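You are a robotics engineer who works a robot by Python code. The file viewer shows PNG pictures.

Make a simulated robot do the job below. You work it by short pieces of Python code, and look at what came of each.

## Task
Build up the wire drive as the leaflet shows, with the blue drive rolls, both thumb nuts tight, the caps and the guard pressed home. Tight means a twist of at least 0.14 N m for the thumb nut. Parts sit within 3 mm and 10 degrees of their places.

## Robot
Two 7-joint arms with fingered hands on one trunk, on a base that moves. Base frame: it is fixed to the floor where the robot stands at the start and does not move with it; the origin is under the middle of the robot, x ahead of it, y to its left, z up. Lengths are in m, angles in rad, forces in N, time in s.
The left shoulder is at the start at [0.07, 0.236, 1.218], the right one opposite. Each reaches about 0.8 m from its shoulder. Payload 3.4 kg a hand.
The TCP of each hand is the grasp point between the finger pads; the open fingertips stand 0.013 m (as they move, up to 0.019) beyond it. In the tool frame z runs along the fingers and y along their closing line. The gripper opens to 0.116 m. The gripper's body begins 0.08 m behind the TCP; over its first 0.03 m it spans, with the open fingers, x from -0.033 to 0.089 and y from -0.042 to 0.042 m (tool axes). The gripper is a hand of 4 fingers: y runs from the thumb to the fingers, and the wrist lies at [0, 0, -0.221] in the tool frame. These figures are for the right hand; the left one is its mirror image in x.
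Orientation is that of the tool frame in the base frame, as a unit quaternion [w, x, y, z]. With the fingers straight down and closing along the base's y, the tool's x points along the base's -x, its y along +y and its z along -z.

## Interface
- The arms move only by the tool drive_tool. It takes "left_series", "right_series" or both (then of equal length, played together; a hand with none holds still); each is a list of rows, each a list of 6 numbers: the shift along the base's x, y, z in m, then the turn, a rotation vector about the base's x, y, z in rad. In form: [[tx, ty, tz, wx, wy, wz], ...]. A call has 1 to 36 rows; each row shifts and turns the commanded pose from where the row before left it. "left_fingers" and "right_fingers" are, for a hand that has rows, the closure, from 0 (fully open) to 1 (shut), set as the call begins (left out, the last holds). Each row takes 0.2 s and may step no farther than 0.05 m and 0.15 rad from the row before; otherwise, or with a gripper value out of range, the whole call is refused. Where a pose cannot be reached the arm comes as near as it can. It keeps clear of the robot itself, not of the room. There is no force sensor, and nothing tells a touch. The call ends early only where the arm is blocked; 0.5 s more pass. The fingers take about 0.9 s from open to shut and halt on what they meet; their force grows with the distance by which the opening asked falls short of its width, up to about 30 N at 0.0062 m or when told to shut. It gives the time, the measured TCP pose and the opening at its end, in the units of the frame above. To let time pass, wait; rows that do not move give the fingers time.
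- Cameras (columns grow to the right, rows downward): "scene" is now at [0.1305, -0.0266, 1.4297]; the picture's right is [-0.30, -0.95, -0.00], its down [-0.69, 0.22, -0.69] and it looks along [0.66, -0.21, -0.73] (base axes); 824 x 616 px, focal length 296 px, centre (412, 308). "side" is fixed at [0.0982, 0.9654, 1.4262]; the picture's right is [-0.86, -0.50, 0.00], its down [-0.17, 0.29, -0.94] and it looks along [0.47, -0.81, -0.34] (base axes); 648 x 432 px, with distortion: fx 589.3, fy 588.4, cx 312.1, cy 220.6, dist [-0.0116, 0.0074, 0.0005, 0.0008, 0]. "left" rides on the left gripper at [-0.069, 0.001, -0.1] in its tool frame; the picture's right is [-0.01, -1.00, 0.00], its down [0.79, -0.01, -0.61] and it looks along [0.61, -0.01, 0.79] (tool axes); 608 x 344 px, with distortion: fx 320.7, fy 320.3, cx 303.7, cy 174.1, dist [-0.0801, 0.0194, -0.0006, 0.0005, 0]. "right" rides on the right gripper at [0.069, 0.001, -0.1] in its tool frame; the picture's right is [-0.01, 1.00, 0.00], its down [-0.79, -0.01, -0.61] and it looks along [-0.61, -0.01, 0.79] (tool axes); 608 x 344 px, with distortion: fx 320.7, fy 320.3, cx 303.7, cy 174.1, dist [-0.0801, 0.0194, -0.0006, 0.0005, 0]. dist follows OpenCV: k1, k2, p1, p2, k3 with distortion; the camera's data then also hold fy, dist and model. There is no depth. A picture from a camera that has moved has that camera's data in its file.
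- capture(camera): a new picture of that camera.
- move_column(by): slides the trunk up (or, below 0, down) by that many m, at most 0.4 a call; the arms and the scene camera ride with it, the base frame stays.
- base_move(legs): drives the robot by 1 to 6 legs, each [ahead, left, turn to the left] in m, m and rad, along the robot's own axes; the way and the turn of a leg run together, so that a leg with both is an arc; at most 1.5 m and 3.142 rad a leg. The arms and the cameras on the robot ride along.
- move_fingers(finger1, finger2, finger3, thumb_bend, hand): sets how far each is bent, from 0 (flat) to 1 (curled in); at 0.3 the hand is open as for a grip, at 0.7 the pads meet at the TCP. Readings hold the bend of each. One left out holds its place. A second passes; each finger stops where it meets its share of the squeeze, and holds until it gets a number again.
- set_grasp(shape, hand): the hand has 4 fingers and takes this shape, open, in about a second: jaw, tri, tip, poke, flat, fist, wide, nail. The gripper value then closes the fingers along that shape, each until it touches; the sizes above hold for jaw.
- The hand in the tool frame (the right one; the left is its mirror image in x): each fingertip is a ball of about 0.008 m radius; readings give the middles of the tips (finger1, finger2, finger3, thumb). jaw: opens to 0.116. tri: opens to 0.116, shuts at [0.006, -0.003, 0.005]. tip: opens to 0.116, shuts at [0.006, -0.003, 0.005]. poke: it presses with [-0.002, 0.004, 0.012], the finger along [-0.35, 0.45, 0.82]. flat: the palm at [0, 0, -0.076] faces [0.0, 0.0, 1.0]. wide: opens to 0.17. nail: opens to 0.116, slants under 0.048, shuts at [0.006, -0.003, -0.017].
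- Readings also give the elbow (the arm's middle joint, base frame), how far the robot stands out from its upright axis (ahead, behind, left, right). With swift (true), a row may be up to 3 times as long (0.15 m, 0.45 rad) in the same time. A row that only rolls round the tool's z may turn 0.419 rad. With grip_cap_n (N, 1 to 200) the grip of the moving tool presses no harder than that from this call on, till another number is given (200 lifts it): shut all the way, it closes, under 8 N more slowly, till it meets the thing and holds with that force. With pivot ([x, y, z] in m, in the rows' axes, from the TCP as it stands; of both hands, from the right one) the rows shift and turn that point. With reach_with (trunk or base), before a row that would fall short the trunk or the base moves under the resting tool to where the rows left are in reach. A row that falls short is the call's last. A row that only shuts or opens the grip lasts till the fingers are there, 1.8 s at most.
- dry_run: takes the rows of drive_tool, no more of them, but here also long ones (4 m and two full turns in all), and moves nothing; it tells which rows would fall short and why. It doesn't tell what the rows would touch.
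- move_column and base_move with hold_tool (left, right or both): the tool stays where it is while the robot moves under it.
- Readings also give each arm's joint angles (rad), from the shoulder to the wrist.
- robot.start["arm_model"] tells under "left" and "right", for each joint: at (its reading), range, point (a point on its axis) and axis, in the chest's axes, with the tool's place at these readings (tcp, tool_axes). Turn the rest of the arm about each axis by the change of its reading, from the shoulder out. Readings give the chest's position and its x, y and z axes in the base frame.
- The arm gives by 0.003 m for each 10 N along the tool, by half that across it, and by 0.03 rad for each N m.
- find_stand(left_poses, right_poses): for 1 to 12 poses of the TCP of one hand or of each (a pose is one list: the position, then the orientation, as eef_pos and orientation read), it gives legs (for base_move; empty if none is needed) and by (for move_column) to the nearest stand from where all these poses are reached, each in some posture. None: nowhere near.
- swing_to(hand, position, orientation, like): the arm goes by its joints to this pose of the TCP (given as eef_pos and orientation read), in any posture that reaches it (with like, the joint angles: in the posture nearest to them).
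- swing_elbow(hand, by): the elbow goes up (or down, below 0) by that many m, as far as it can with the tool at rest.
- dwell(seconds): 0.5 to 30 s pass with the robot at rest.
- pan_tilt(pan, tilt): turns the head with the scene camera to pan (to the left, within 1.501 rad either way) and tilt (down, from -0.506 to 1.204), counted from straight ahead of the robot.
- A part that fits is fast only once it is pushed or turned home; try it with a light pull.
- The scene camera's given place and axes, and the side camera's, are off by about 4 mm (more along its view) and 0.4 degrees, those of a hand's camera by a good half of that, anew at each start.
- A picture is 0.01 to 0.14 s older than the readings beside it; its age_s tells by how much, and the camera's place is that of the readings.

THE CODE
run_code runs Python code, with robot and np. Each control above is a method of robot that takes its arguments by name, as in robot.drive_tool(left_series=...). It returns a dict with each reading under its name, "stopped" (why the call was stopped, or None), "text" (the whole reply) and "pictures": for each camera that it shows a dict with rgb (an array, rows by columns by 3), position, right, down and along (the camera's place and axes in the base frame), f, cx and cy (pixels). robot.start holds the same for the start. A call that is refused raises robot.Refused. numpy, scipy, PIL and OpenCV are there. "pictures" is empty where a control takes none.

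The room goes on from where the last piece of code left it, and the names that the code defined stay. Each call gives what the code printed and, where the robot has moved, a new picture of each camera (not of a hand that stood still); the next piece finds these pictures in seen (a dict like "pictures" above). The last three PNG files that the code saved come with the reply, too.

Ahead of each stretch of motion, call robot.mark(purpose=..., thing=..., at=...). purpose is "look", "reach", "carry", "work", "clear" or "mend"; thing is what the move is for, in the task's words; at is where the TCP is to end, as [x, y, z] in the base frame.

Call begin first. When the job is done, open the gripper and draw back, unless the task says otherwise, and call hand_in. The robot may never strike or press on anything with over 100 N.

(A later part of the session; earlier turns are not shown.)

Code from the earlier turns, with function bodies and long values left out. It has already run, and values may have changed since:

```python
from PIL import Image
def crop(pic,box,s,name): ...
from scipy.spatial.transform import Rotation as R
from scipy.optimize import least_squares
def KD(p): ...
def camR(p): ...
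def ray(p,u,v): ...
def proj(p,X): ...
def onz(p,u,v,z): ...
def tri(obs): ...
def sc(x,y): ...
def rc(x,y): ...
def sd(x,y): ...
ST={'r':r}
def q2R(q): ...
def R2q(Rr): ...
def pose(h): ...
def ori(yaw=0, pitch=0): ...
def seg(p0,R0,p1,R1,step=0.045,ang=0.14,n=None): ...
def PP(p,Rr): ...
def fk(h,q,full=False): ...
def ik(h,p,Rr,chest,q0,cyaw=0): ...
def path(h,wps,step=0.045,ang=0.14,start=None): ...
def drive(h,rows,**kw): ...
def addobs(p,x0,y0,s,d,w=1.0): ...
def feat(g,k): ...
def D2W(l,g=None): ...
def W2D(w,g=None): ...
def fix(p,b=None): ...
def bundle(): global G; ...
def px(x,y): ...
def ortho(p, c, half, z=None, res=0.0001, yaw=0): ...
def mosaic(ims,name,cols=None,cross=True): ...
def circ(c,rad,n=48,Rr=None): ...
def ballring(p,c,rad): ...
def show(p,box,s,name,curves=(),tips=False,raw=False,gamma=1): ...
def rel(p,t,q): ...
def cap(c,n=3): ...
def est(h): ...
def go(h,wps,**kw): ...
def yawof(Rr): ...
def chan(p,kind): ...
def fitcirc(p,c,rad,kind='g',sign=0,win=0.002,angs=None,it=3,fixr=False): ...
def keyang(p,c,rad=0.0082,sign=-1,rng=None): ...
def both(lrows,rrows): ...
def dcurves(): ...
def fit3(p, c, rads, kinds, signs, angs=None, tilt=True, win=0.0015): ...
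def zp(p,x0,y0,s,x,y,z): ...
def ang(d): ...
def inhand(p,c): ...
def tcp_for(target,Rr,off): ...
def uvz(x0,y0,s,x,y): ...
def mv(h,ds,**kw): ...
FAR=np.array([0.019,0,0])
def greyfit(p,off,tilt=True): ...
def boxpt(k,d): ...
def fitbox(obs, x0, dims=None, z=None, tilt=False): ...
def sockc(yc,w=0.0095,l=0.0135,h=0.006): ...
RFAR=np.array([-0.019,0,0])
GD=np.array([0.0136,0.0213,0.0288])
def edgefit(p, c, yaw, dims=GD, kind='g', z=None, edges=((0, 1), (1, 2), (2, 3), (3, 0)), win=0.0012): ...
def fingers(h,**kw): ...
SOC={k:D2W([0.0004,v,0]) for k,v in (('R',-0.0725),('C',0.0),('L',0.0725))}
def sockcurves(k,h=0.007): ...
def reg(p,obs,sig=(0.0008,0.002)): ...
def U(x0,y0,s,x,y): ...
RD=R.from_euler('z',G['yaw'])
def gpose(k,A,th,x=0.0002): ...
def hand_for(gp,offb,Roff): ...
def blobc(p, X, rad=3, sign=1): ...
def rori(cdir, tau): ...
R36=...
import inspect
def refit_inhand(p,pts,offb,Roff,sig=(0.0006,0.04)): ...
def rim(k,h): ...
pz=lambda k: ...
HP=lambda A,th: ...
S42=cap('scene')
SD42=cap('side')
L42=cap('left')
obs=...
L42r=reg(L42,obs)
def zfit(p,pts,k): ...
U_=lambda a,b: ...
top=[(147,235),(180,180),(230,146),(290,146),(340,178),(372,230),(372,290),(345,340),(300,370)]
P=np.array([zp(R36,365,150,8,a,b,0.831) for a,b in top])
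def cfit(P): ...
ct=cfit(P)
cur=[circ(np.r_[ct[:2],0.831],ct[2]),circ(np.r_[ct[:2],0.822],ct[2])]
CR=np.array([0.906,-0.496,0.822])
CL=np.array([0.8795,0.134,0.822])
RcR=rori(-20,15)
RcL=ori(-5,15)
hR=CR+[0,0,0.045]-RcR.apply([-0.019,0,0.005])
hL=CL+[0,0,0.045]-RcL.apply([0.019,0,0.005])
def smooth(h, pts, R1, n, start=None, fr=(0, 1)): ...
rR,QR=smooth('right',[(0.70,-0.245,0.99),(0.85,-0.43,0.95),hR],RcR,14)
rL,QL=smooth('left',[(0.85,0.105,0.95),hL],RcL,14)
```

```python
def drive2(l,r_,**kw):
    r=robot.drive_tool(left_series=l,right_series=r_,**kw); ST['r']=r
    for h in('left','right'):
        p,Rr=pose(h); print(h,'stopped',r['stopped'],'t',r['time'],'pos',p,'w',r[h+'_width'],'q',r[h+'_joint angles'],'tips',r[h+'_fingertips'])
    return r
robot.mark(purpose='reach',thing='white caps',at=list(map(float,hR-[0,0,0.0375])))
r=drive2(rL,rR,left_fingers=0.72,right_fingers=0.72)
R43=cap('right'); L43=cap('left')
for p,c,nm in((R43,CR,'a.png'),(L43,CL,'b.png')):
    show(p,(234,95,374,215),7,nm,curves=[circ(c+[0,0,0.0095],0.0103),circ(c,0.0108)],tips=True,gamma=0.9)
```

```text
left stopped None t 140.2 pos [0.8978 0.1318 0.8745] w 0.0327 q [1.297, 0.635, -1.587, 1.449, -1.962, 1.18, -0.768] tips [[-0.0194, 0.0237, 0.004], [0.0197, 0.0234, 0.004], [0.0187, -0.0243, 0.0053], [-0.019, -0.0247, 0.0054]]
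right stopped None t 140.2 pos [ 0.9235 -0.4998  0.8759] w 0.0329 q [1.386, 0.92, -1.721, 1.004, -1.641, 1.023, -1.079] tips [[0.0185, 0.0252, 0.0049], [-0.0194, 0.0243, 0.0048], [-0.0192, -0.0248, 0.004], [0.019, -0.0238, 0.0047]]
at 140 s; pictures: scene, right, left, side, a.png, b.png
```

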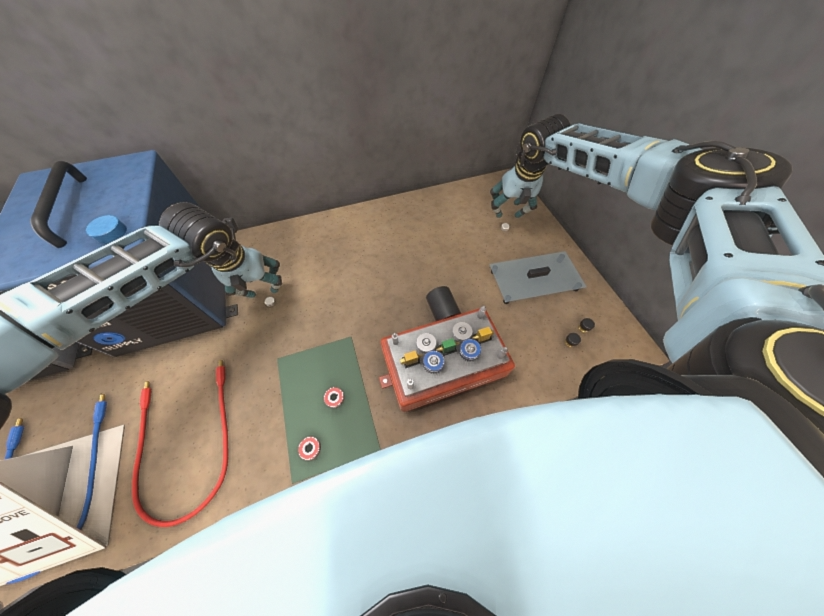

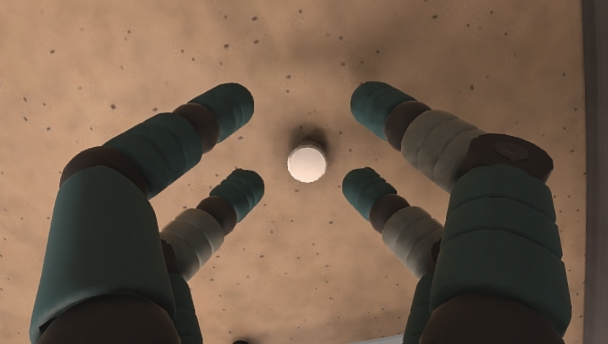

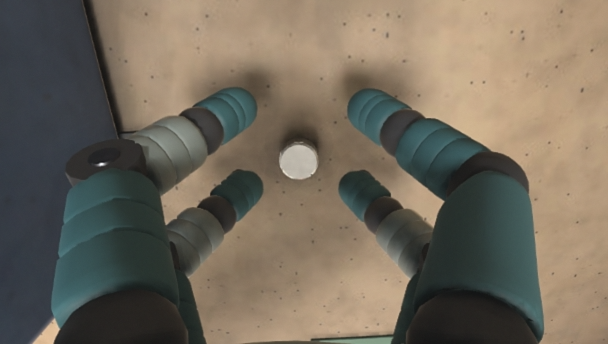

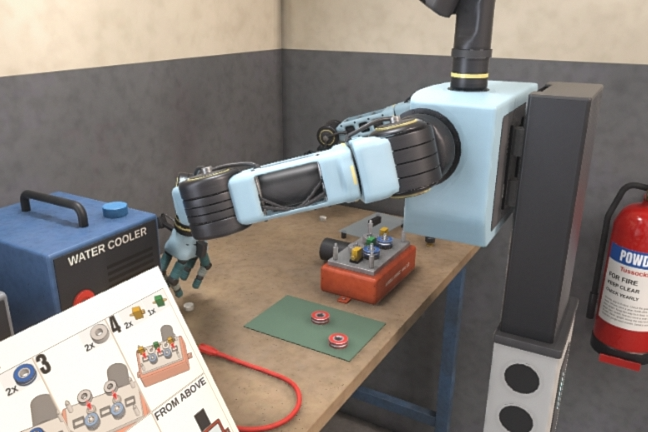

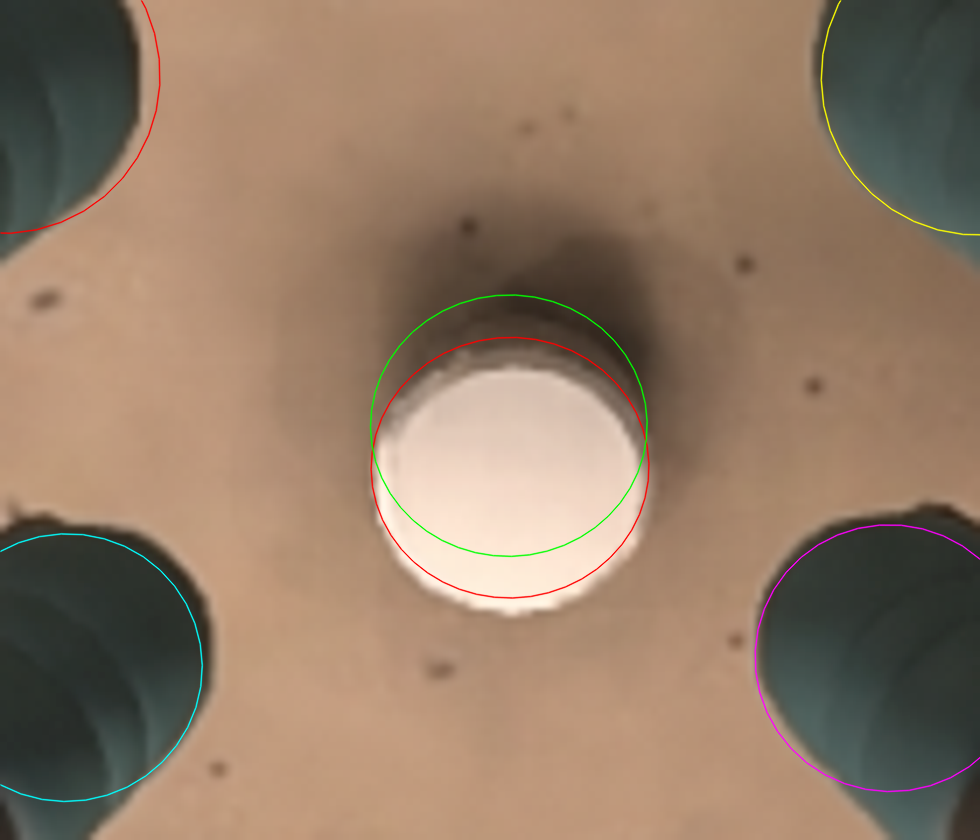

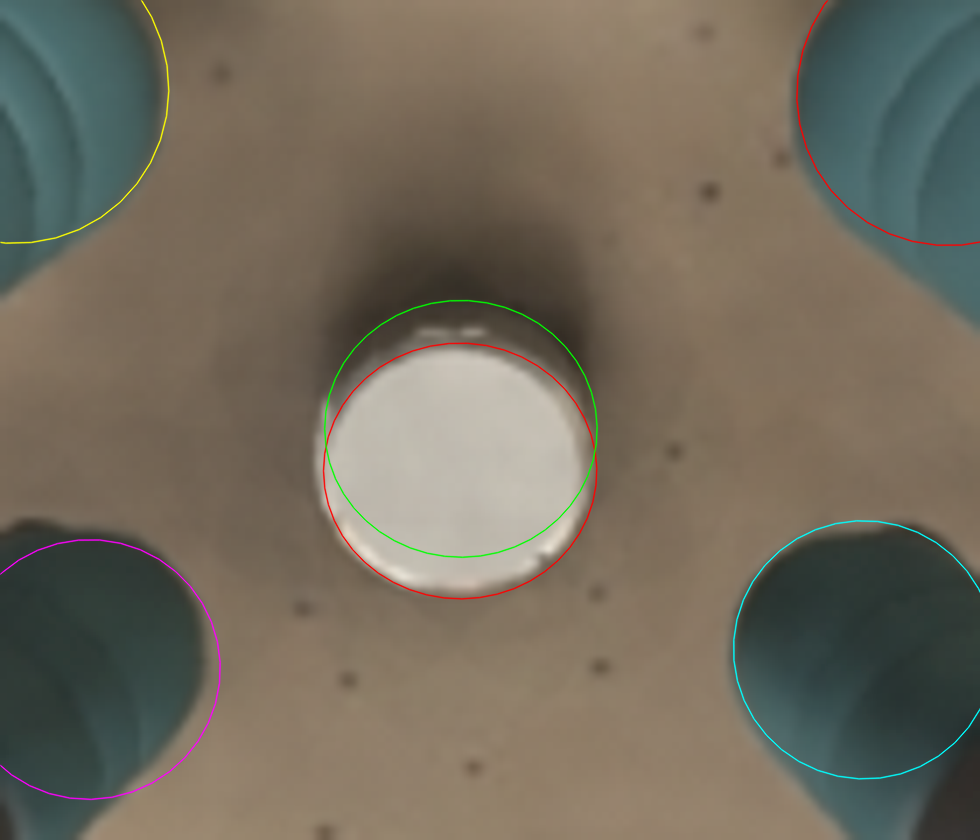

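```python
cR=zp(R43,234,95,7,512,481,0.8305); cL=zp(L43,234,95,7,455,461,0.8305)
print(cR,cL,np.linalg.norm(zp(R43,234,95,7,372,481,0.8305)-zp(R43,234,95,7,652,481,0.8305)),np.linalg.norm(zp(L43,234,95,7,316,461,0.8305)-zp(L43,234,95,7,593,461,0.8305)))
gR_=np.r_[cR[:2],0.8297]-RcR.apply([-0.019,-0.0003,0.0047]); gL_=np.r_[cL[:2],0.8297]-RcL.apply([0.019,-0.0003,0.0047])
def desc(h,g,Rr,hs=(0.022,0.010,0.003,0.0)):
    p,R0=est(h); rows=[]
    for i,z in enumerate(hs):
        q=g+[0,0,z]; rows.append(list(map(float,np.r_[q-p,(Rr*R0.inv()).as_rotvec()]))); p,R0=q,Rr
    return rows
r=drive2(desc('left',gL_,RcL),desc('right',gR_,RcR))
R44=cap('right'); L44=cap('left')
for p,c,nm in((R44,cR,'a.png'),(L44,cL,'b.png')):
    show(p,(214,120,394,250),5.5,nm,curves=[circ(c,0.0105),circ(np.r_[c[:2],0.822],0.0105)],tips=True,gamma=0.8)
    print([ (p['tcp']+p['R'].apply(t)) for t in p['tips']])
```

```text
[ 0.9048 -0.4957  0.8305] [0.8802 0.1343 0.8305] 0.020935462137848693 0.02096170354978705
left stopped None t 142.2 pos [0.8958 0.1343 0.8418] w 0.0327 q [1.239, 0.616, -1.607, 1.398, -1.998, 1.105, -0.778] tips [[-0.0194, 0.0237, 0.004], [0.0197, 0.0234, 0.004], [0.0187, -0.0243, 0.0053], [-0.019, -0.0247, 0.0054]]
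right stopped None t 142.2 pos [ 0.9197 -0.5014  0.8391] w 0.0329 q [1.304, 0.883, -1.714, 0.932, -1.616, 0.946, -1.119] tips [[0.0185, 0.0252, 0.0049], [-0.0194, 0.0243, 0.0048], [-0.0192, -0.0248, 0.004], [0.019, -0.0238, 0.0047]]
[array([ 0.9305, -0.5316,  0.8395]), array([ 0.8963, -0.5185,  0.8298]), array([ 0.9127, -0.4722,  0.8308]), array([ 0.9473, -0.4856,  0.84  ])]
[array([0.9176, 0.1555, 0.8429]), array([0.88  , 0.1587, 0.8326]), array([0.8769, 0.1111, 0.8317]), array([0.9131, 0.1073, 0.8415])]
at 142 s; pictures: scene, right, left, side, a.png, b.png
```

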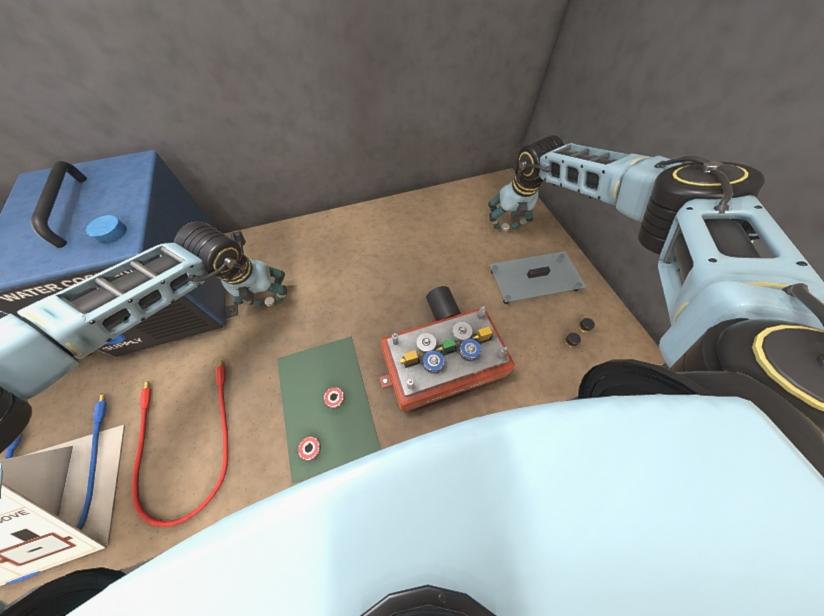

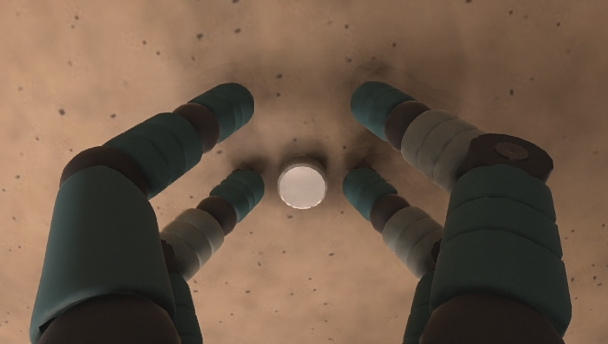

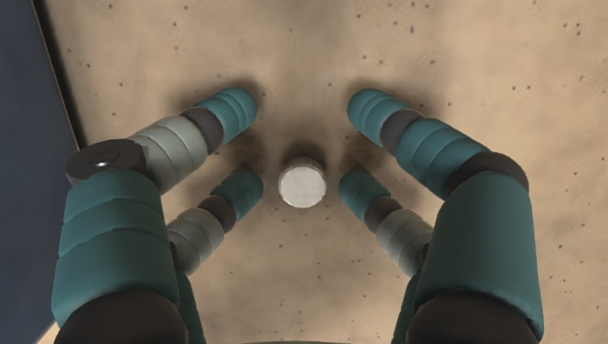

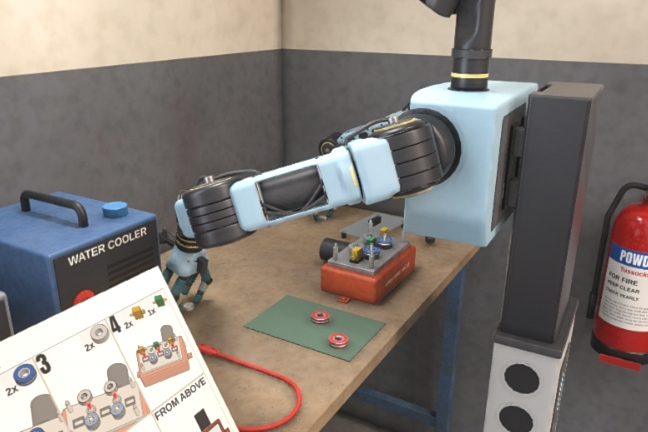

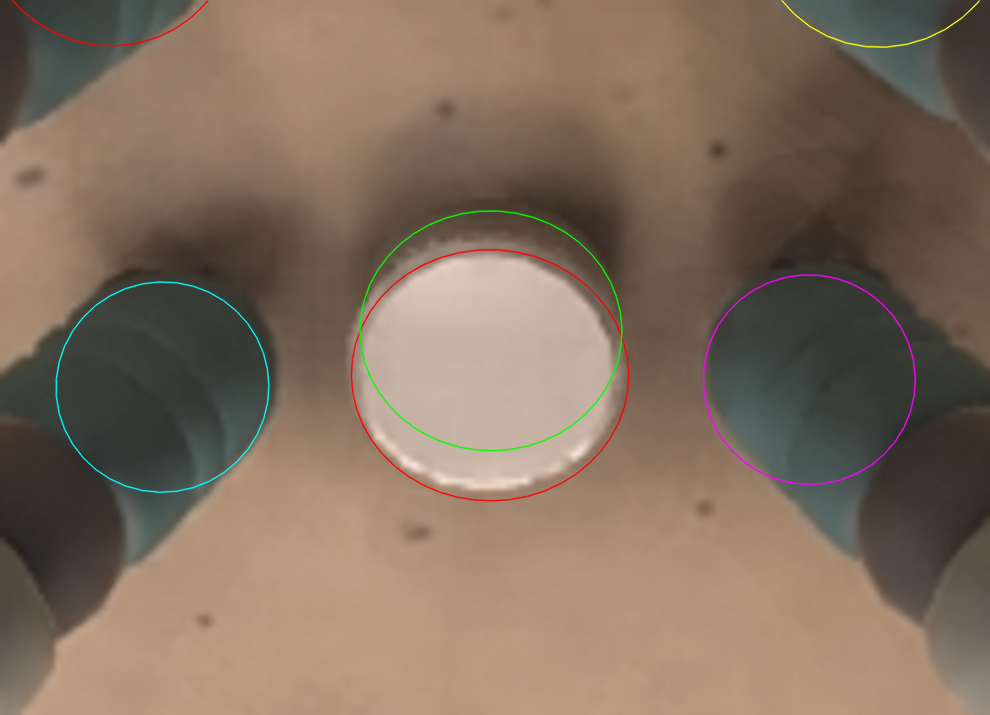

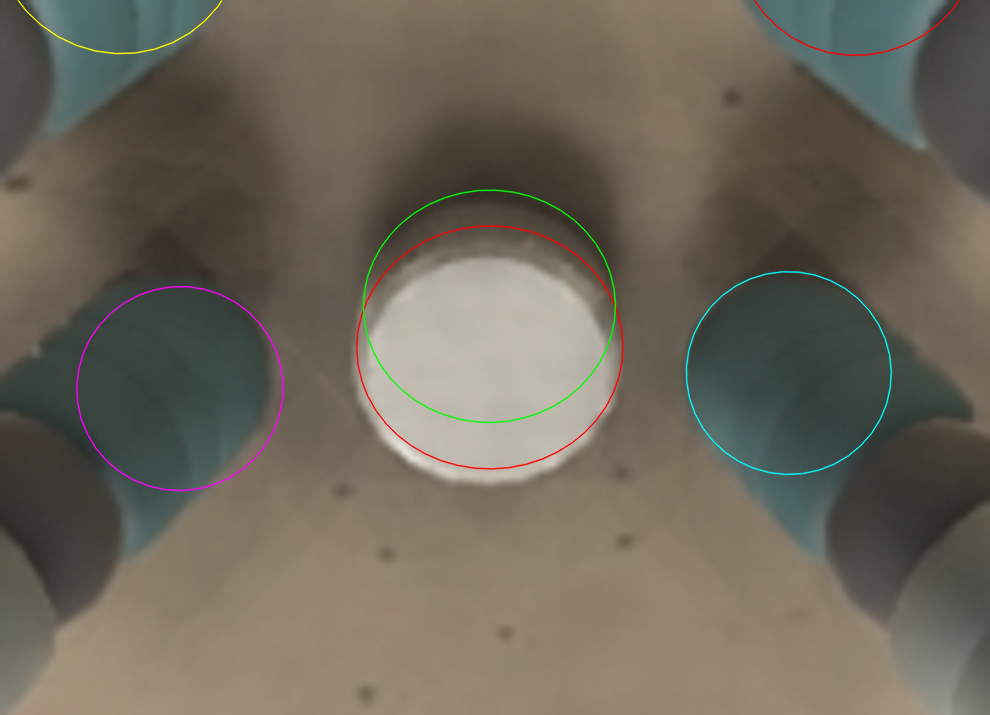

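```python
fR=R.from_euler('z',-20,degrees=True).apply([0.0004,0.0003,0]); fL=np.array([0.0005,0,0])
r=drive2([list(fL+[0,0,-0.0018])+[0,0,0]],[list(fR+[0,0,-0.0016])+[0,0,0]])
r=drive2([[0.0]*6],[[0.0]*6],left_fingers=0.88,right_fingers=0.88,grip_cap_n=12)
R45=cap('right'); L45=cap('left')
for p,c,nm in((R45,cR,'a.png'),(L45,cL,'b.png')):
    show(p,(214,120,394,250),5.5,nm,curves=[circ(c,0.0105),circ(np.r_[c[:2],0.822],0.0105)],tips=True,gamma=0.8)
    print([ (p['tcp']+p['R'].apply(t)) for t in p['tips']])
```

```text
left stopped None t 142.8 pos [0.8964 0.1335 0.8392] w 0.0327 q [1.237, 0.613, -1.609, 1.391, -2.0, 1.103, -0.78] tips [[-0.0194, 0.0237, 0.004], [0.0197, 0.0234, 0.004], [0.0187, -0.0243, 0.0053], [-0.019, -0.0247, 0.0054]]
right stopped None t 142.8 pos [ 0.9198 -0.5018  0.8387] w 0.0329 q [1.302, 0.878, -1.714, 0.92, -1.613, 0.946, -1.124] tips [[0.0185, 0.0252, 0.0049], [-0.0191, 0.024, 0.0036], [-0.0192, -0.0248, 0.004], [0.019, -0.0238, 0.0047]]
left stopped None t 144.7 pos [0.8951 0.1338 0.8407] w 0.0137 q [1.239, 0.611, -1.607, 1.389, -1.998, 1.105, -0.782] tips [[-0.0185, 0.0141, 0.0047], [0.0193, 0.0173, 0.005], [0.0186, -0.0171, 0.0045], [-0.0187, -0.015, 0.005]]
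right stopped None t 144.7 pos [ 0.9194 -0.502   0.8396] w 0.0142 q [1.302, 0.876, -1.712, 0.918, -1.613, 0.948, -1.127] tips [[0.0186, 0.0139, 0.0039], [-0.0186, 0.017, 0.0057], [-0.0193, -0.0174, 0.0048], [0.0192, -0.0142, 0.0052]]
[array([ 0.9339, -0.522 ,  0.8406]), array([ 0.8994, -0.513 ,  0.8293]), array([ 0.9101, -0.4803,  0.8301]), array([ 0.9442, -0.4959,  0.8396])]
[array([0.9155, 0.1457, 0.8413]), array([0.8795, 0.1523, 0.8312]), array([0.8768, 0.118 , 0.8319]), array([0.913 , 0.1167, 0.8412])]
at 145 s; pictures: scene, right, left, side, a.png, b.png
```

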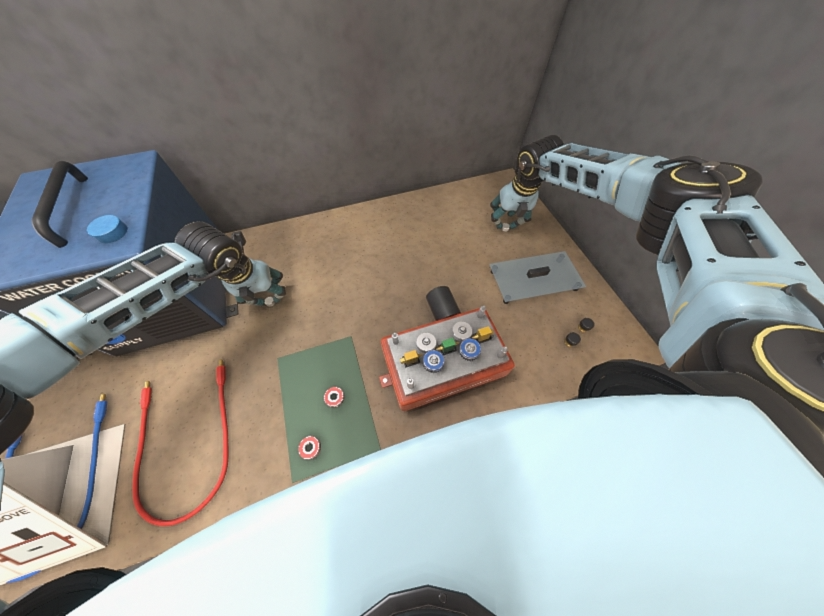

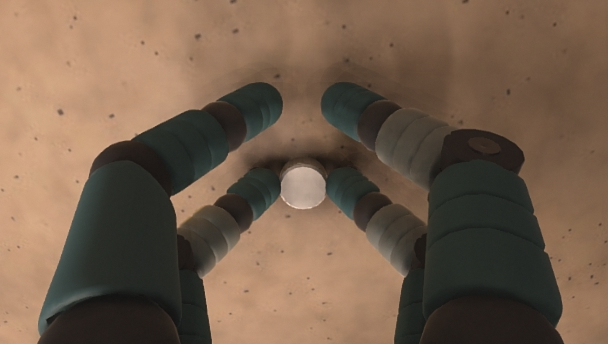

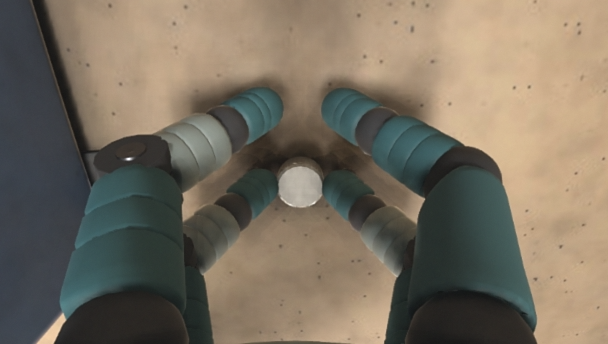

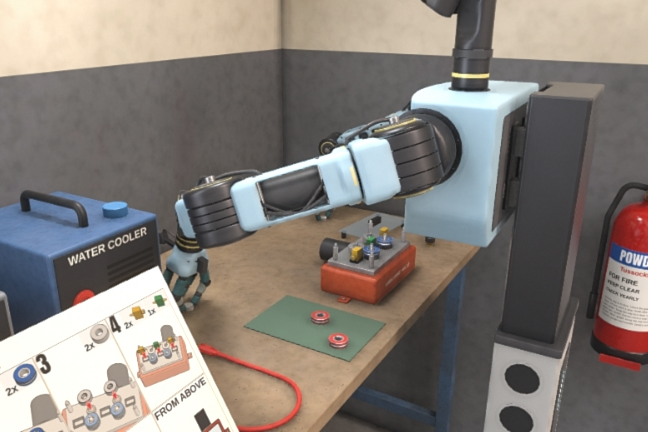

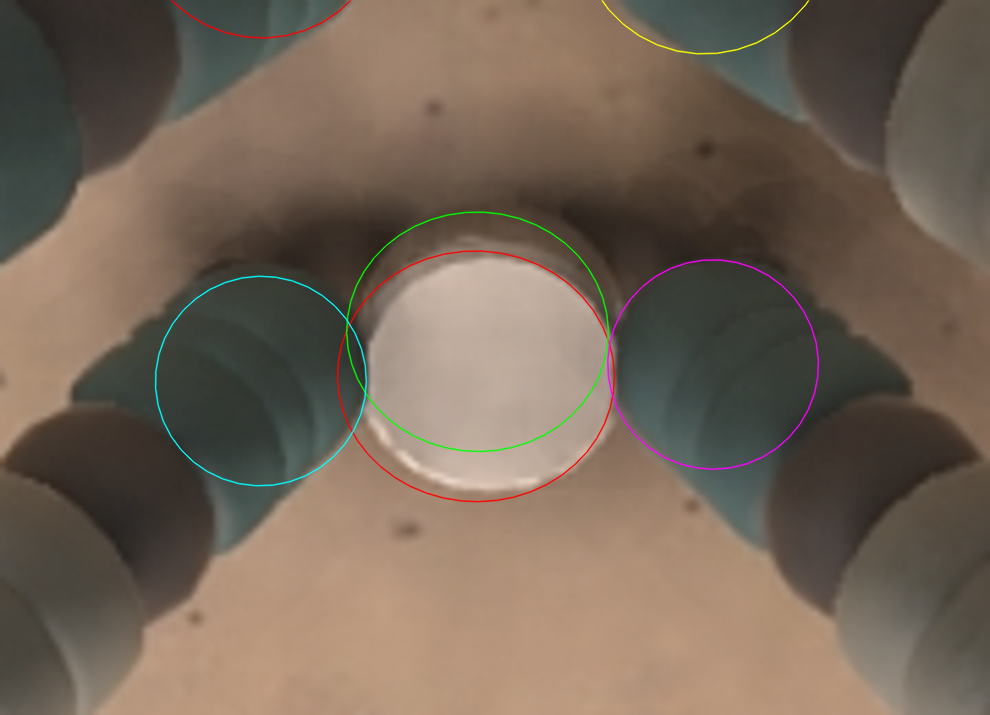

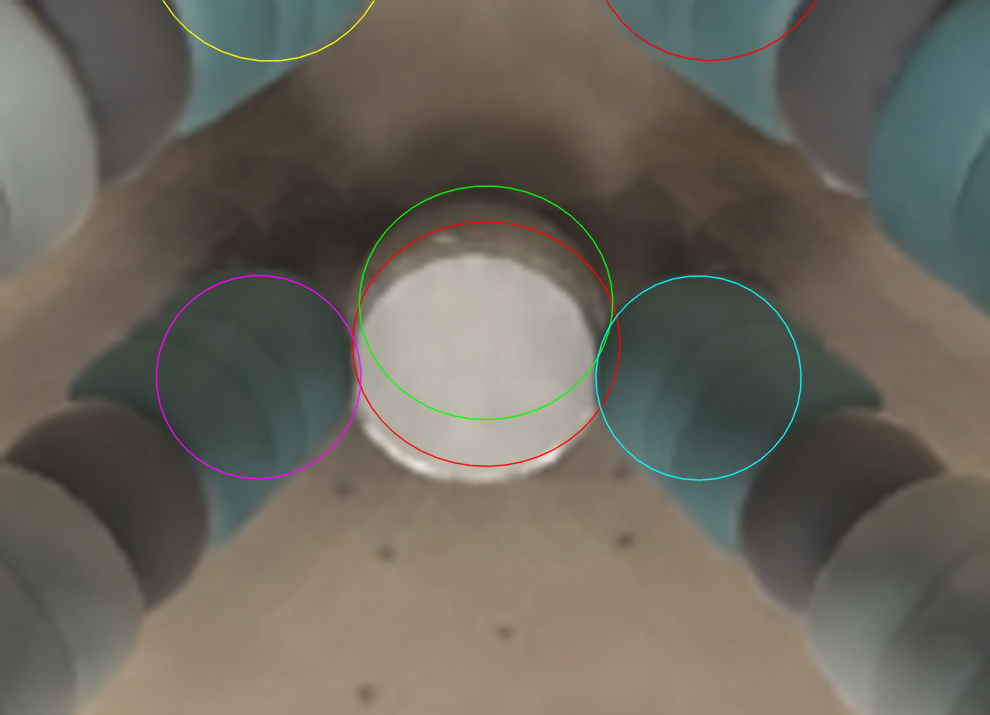

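```python
def capfit(p,uv,z):  # shoulder centre in the hand
    c=onz(fix(p),*uv,z); return c
cR2=zp(R45,214,120,5.5,490,366,0.8315); cL2=zp(L45,214,120,5.5,477,358,0.8315)
offcR=inhand(R45,cR2); offcL=inhand(L45,cL2)
upR=R45['R'].inv().apply([0,0,1]); upL=L45['R'].inv().apply([0,0,1])
print(offcR,offcL,upR,upL)
RpR=rori(-1,15); RpL=ori(-12,15)
piR=feat(G,'piR'); piL=feat(G,'piL'); print(piR,piL)
hovR=np.r_[piR[:2],0.955]-RpR.apply(offcR)
waitL=np.array([0.72,0.02,0.985])
pR,R0R=est('right'); pL,R0L=est('left')
lift=[[0,0,0.005,0,0,0],[0,0,0.008,0,0,0],[0,0,0.014,0,0,0]]
rR,QR=smooth('right',[(0.895,-0.465,0.925),(0.80,-0.33,0.972),hovR+[0.07,0,0.006]],RpR,12,start=(pR+[0,0,0.027],R0R))
rL,QL=smooth('left',[(0.878,0.118,0.915),waitL+[0.07,0,0]],RpL,12,start=(pL+[0,0,0.027],R0L))
print(QR)
robot.mark(purpose='carry',thing='white caps',at=list(map(float,hovR-[0,0,0.032])))
r=drive2(lift+rL,lift+rR)
R46=cap('right'); L46=cap('left')
for p,o,u,nm in((R46,offcR,upR,'a.png'),(L46,offcL,upL,'b.png')):
    c=p['tcp']+p['R'].apply(o)
    show(p,(214,120,394,250),5.5,nm,curves=[circ(c,0.0105),circ(c-[0,0,0.0085],0.0105)],tips=True,gamma=0.8)
```

```text
[-0.0171  0.      0.0039] [0.0174 0.0002 0.0052] [ 0.2574 -0.0018 -0.9663] [-0.2608 -0.0019 -0.9654]
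[ 0.6271 -0.2265  0.9224] [ 0.6282 -0.1539  0.9224]
right max step 0.04180030139310187 0.03393774114795386
left max step 0.020817843001461042 0.012085631247841646
[[ 0.9207 -0.5025  0.8666]
 [ 0.9142 -0.4931  0.8841]
 [ 0.9054 -0.4803  0.9053]
 [ 0.8936 -0.4629  0.9272]
 [ 0.8775 -0.4391  0.9458]
 [ 0.8575 -0.4096  0.9593]
 [ 0.8344 -0.3765  0.9674]
 [ 0.8098 -0.3429  0.9713]
 [ 0.7856 -0.3117  0.9725]
 [ 0.7629 -0.2843  0.9722]
 [ 0.7428 -0.2609  0.9713]
 [ 0.7259 -0.2417  0.9701]
 [ 0.7127 -0.2267  0.9692]]
left stopped None t 148.5 pos [0.7923 0.0201 0.9838] w 0.0143 q [1.445, 0.562, -1.513, 1.906, -1.918, 1.485, -0.433] tips [[-0.0187, 0.0151, 0.0048], [0.0185, 0.0156, 0.0042], [0.0189, -0.0146, 0.0035], [-0.0187, -0.015, 0.005]]
right stopped None t 148.5 pos [ 0.711  -0.2256  0.9678] w 0.0136 q [1.571, 1.105, -1.73, 2.388, -1.951, 1.393, -0.218] tips [[0.0191, 0.0148, 0.0036], [-0.0189, 0.0153, 0.005], [-0.0192, -0.0151, 0.005], [0.0191, -0.0152, 0.005]]
at 149 s; pictures: scene, right, left, side, a.png, b.png
```

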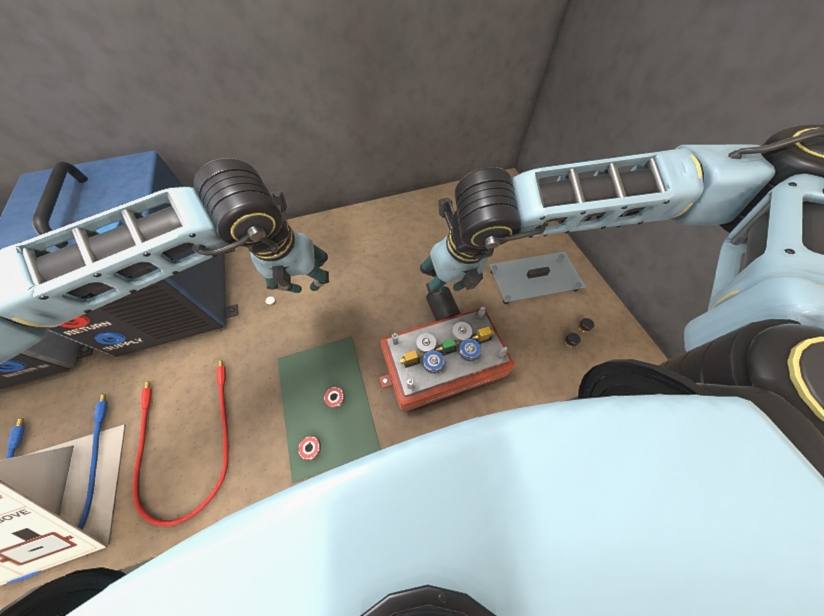

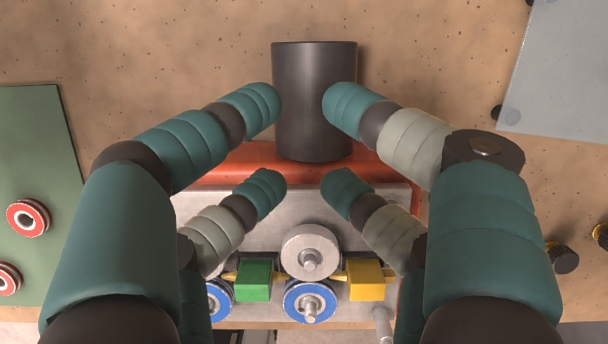

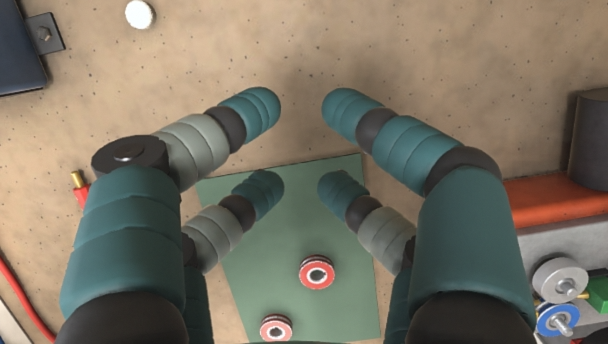

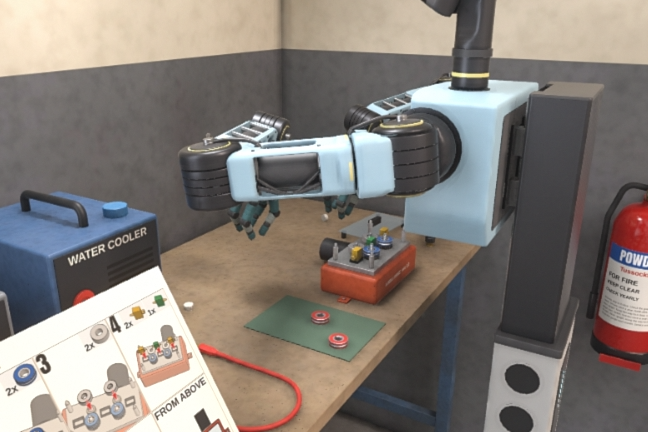

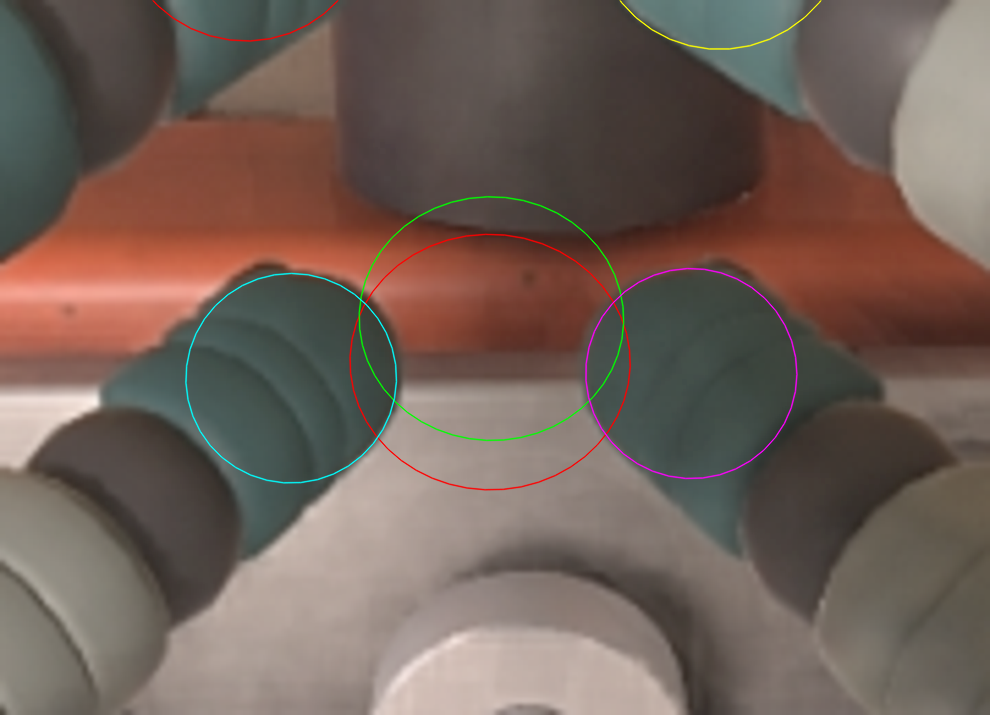

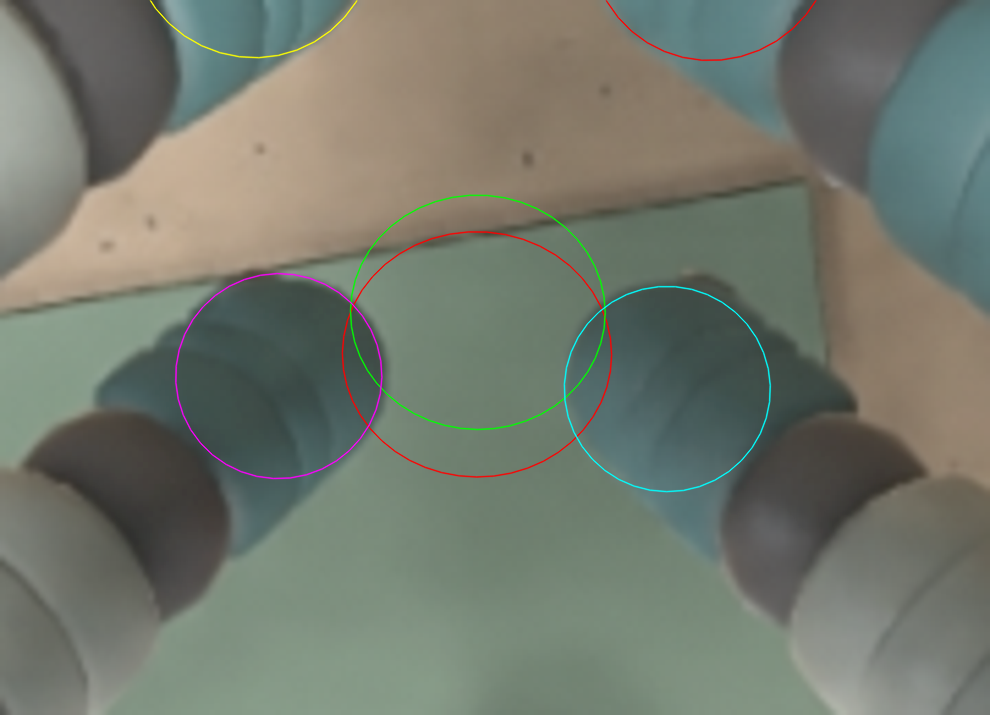

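```python
SD46=cap('side'); S46=cap('scene')
a=show(L46,(109,0,169,60),8,None)
b=show(SD46,(169,286,209,326),12,None)
c_=show(SD46,(302,197,342,237),12,None)
Image.fromarray(np.hstack([a,b,c_])).save('a.png')
print(onz(fix(L46),139.3,14,0.8305))
show(R46,(190,60,420,230),5,'b.png',gamma=0.7)
print(robot.start['text'][:3000])
```

```text
[0.8802 0.131  0.8305]
time: 0.0
left_eef_pos: [0.4114, 0.0085, 1.1908]
left_orientation: [0.001, 0.0, 1.0, 0.0]
left_width: 0.116
left_shape: jaw
left_bend: [0.3, 0.3, 0.3, 0.3]
left_fingertips: [[-0.0193, 0.0665, 0.0054], [0.019, 0.0661, 0.0041], [0.0185, -0.0665, 0.0048], [-0.0185, -0.0662, 0.0046]]
left_joint angles: [1.796, 0.253, -1.222, 1.562, -1.339, 1.969, -0.176]
left_elbow: [0.3288, 0.2782, 1.2905]
right_eef_pos: [0.3425, -0.3394, 1.1065]
right_orientation: [-0.001, 0.0, 1.0, 0.0]
right_width: 0.116
right_shape: jaw
right_bend: [0.3, 0.3, 0.3, 0.3]
right_fingertips: [[0.0188, 0.0665, 0.0054], [-0.0188, 0.0665, 0.0047], [-0.0184, -0.0667, 0.0053], [0.0188, -0.0665, 0.0046]]
right_joint angles: [0.672, 1.417, -0.223, 2.222, -1.386, 2.004, 2.33]
right_elbow: [0.1217, -0.5064, 1.1964]
trunk travel left (down, up): [-0.725, 0.215]
robot x, y, heading: [0.0043, 0.0015, 0.001]
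stands out: [0.507, 0.263, 0.344, 0.577]
chest position: [0.0032, -0.003, 1.219]
chest axes: [[1.0, 0.0, -0.0023], [0.0, 1.0, 0.0013], [0.0023, -0.0013, 1.0]]
head pan, tilt: [-0.309, 0.81]
at 149 s; pictures: a.png, b.png
```

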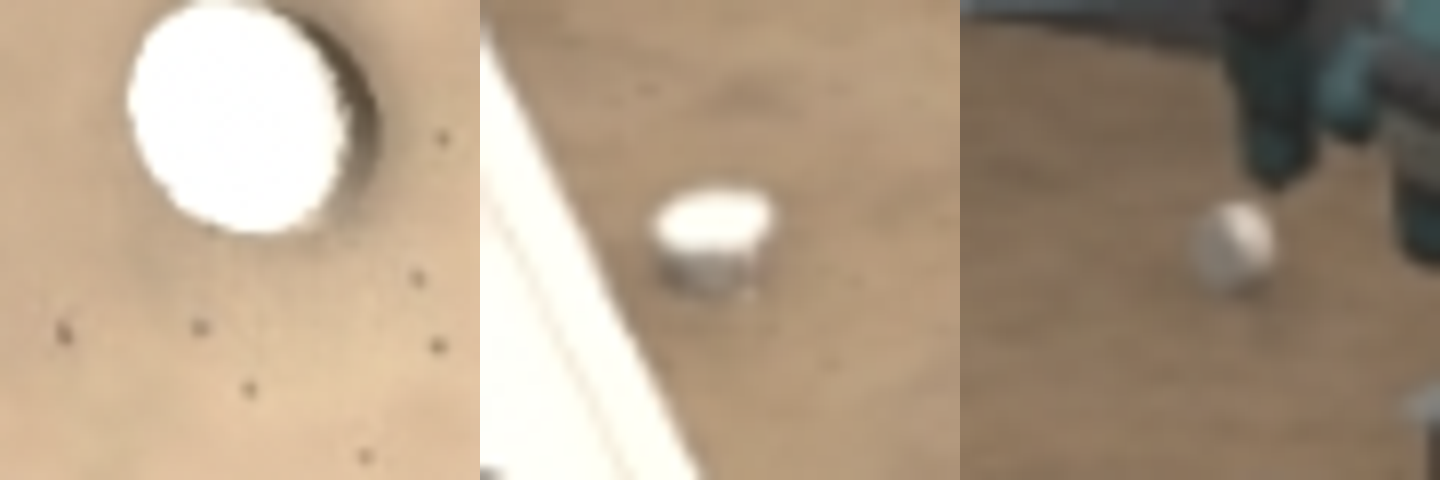

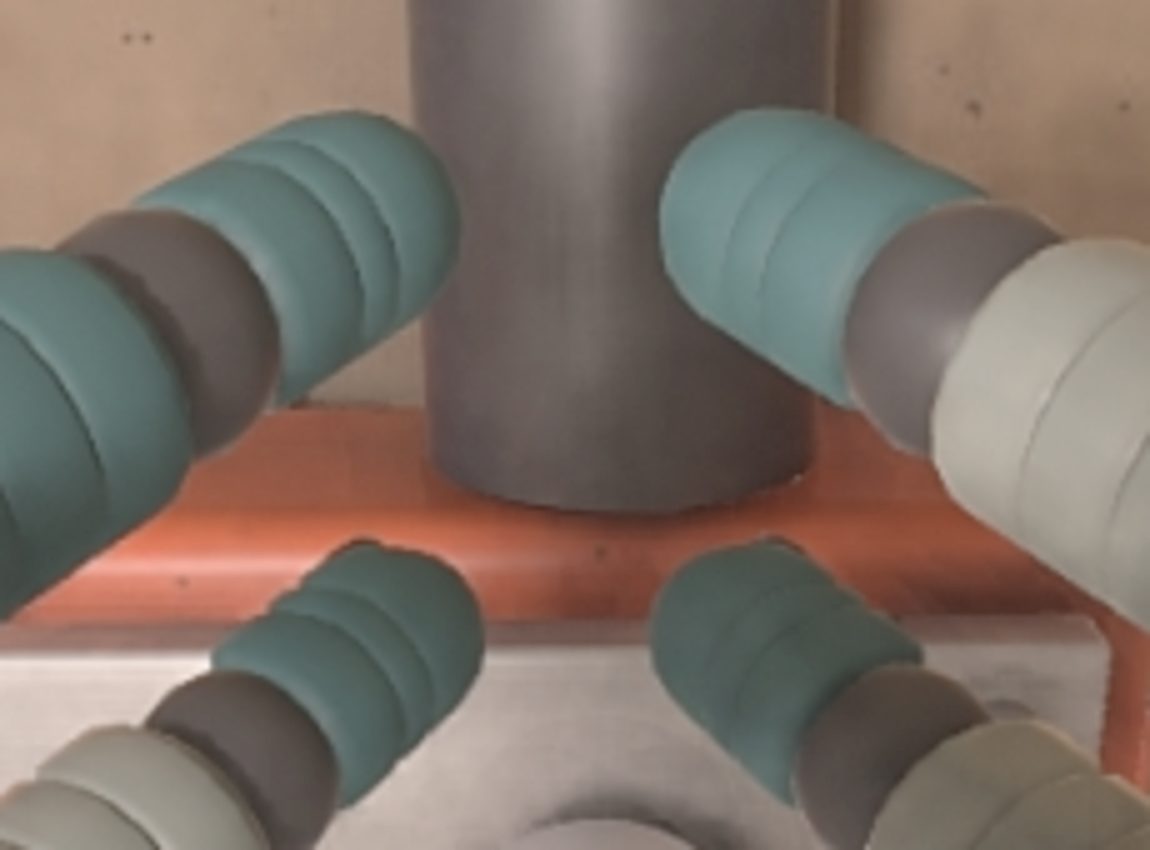

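```python
print(zp(SD46,302,197,12,1233-960,245,0.8325)+[0.003,-0.003,0])
robot.mark(purpose='mend',thing='white caps',at=[0.897,0.131,0.83])
r=robot.set_grasp(shape='nail',hand='left'); ST['r']=r
print(r['text'])
```

```text
[ 0.8961 -0.4903  0.8325]
time: 149.4
left_eef_pos: [0.7925, 0.0204, 0.9836]
left_orientation: [0.131, 0.1, 0.986, -0.012]
left_width: 0.1145
left_shape: nail
left_bend: [0.32, 0.32, 0.32, 0.3]
left_fingertips: [[-0.0189, 0.063, 0.0055], [0.0186, 0.0641, 0.006], [0.0191, -0.0627, 0.0048], [-0.0186, -0.0654, 0.005]]
left_joint angles: [1.445, 0.564, -1.513, 1.904, -1.918, 1.485, -0.435]
left_elbow: [0.634, 0.3204, 1.1932]
right_eef_pos: [0.7111, -0.2256, 0.9678]
right_orientation: [-0.002, 0.991, -0.012, 0.133]
right_width: 0.0136
right_shape: jaw
right_bend: [0.65, 0.65, 0.66, 0.65]
right_fingertips: [[0.0191, 0.0148, 0.0036], [-0.0189, 0.0153, 0.005], [-0.0192, -0.0151, 0.005], [0.0191, -0.0152, 0.005]]
right_joint angles: [1.571, 1.105, -1.73, 2.386, -1.95, 1.393, -0.218]
right_elbow: [0.5384, -0.505, 1.2197]
trunk travel left (down, up): [-0.727, 0.213]
robot x, y, heading: [0.3221, -0.0391, 0.002]
stands out: [0.535, 0.263, 0.416, 0.531]
chest position: [0.3233, -0.0409, 1.2224]
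chest axes: [[1.0, 0.0036, -0.0026], [-0.0036, 1.0, 0.0006], [0.0026, -0.0005, 1.0]]
head pan, tilt: [-0.353, 1.051]
at 149 s; pictures: scene, left, side
```

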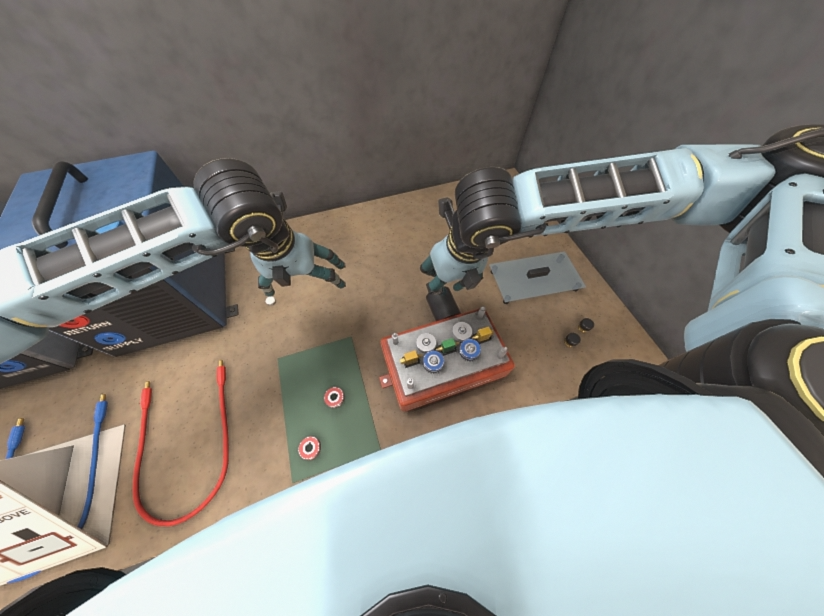

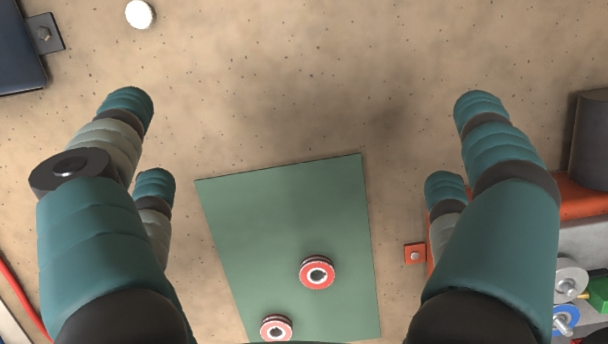

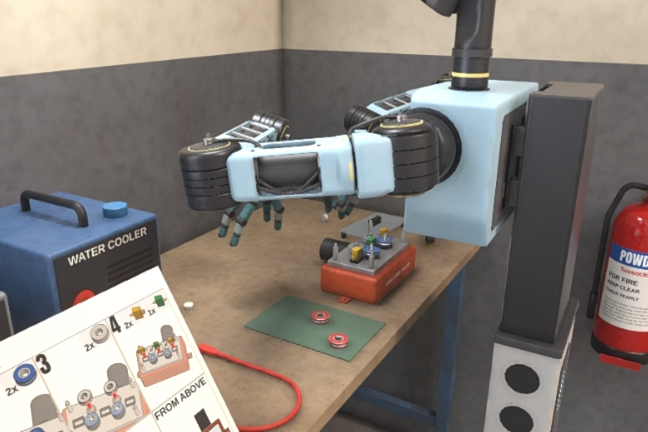

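```python
RnL=ori(-5,3)
CL=np.array([0.8802,0.1312,0.822]); CR=np.array([0.896,-0.490,0.822])
hL=CL+[0,0,0.040]-RnL.apply([0.019,0,0.005])
hR=CR+[0,0,0.055]-RcR.apply([-0.019,0,0.005])
rR,QR=smooth('right',[(0.80,-0.35,0.965),(0.875,-0.45,0.925),hR],RcR,10)
rL,QL=smooth('left',[(0.87,0.10,0.93),hL],RnL,10)
r=drive2(rL,rR,left_fingers=0.72,right_fingers=0.62)
R47=cap('right'); L47=cap('left')
show(R47,(234,85,374,205),7,'a.png',gamma=0.8)
show(L47,(154,40,454,290),3.6,'b.png',curves=[circ(CL+[0,0,0.0085],0.0105),circ(CL,0.0105)],tips=True,gamma=0.8)
SD47=cap('side'); show(SD47,(150,230,230,330),9,'c.png',gamma=0.8)
```

```text
right max step 0.044458375461238375 0.04058476168682929
left max step 0.02419259057185144 0.029963497046569587
left stopped None t 152.1 pos [0.8991 0.127  0.8665] w 0.0321 q [1.312, 0.469, -1.566, 1.15, -1.77, 1.333, -0.962] tips [[-0.0184, 0.0239, -0.0178], [0.0187, 0.0232, -0.0171], [0.0194, -0.0246, -0.0176], [-0.0188, -0.0225, -0.0171]]
right stopped None t 152.1 pos [ 0.9124 -0.4981  0.887 ] w 0.0433 q [1.435, 0.983, -1.749, 1.115, -1.649, 1.051, -1.04] tips [[0.019, 0.0302, 0.0033], [-0.0195, 0.0305, 0.0049], [-0.0189, -0.0298, 0.0046], [0.019, -0.0293, 0.0041]]
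at 152 s; pictures: scene, right, left, side, a.png, b.png, c.png
```

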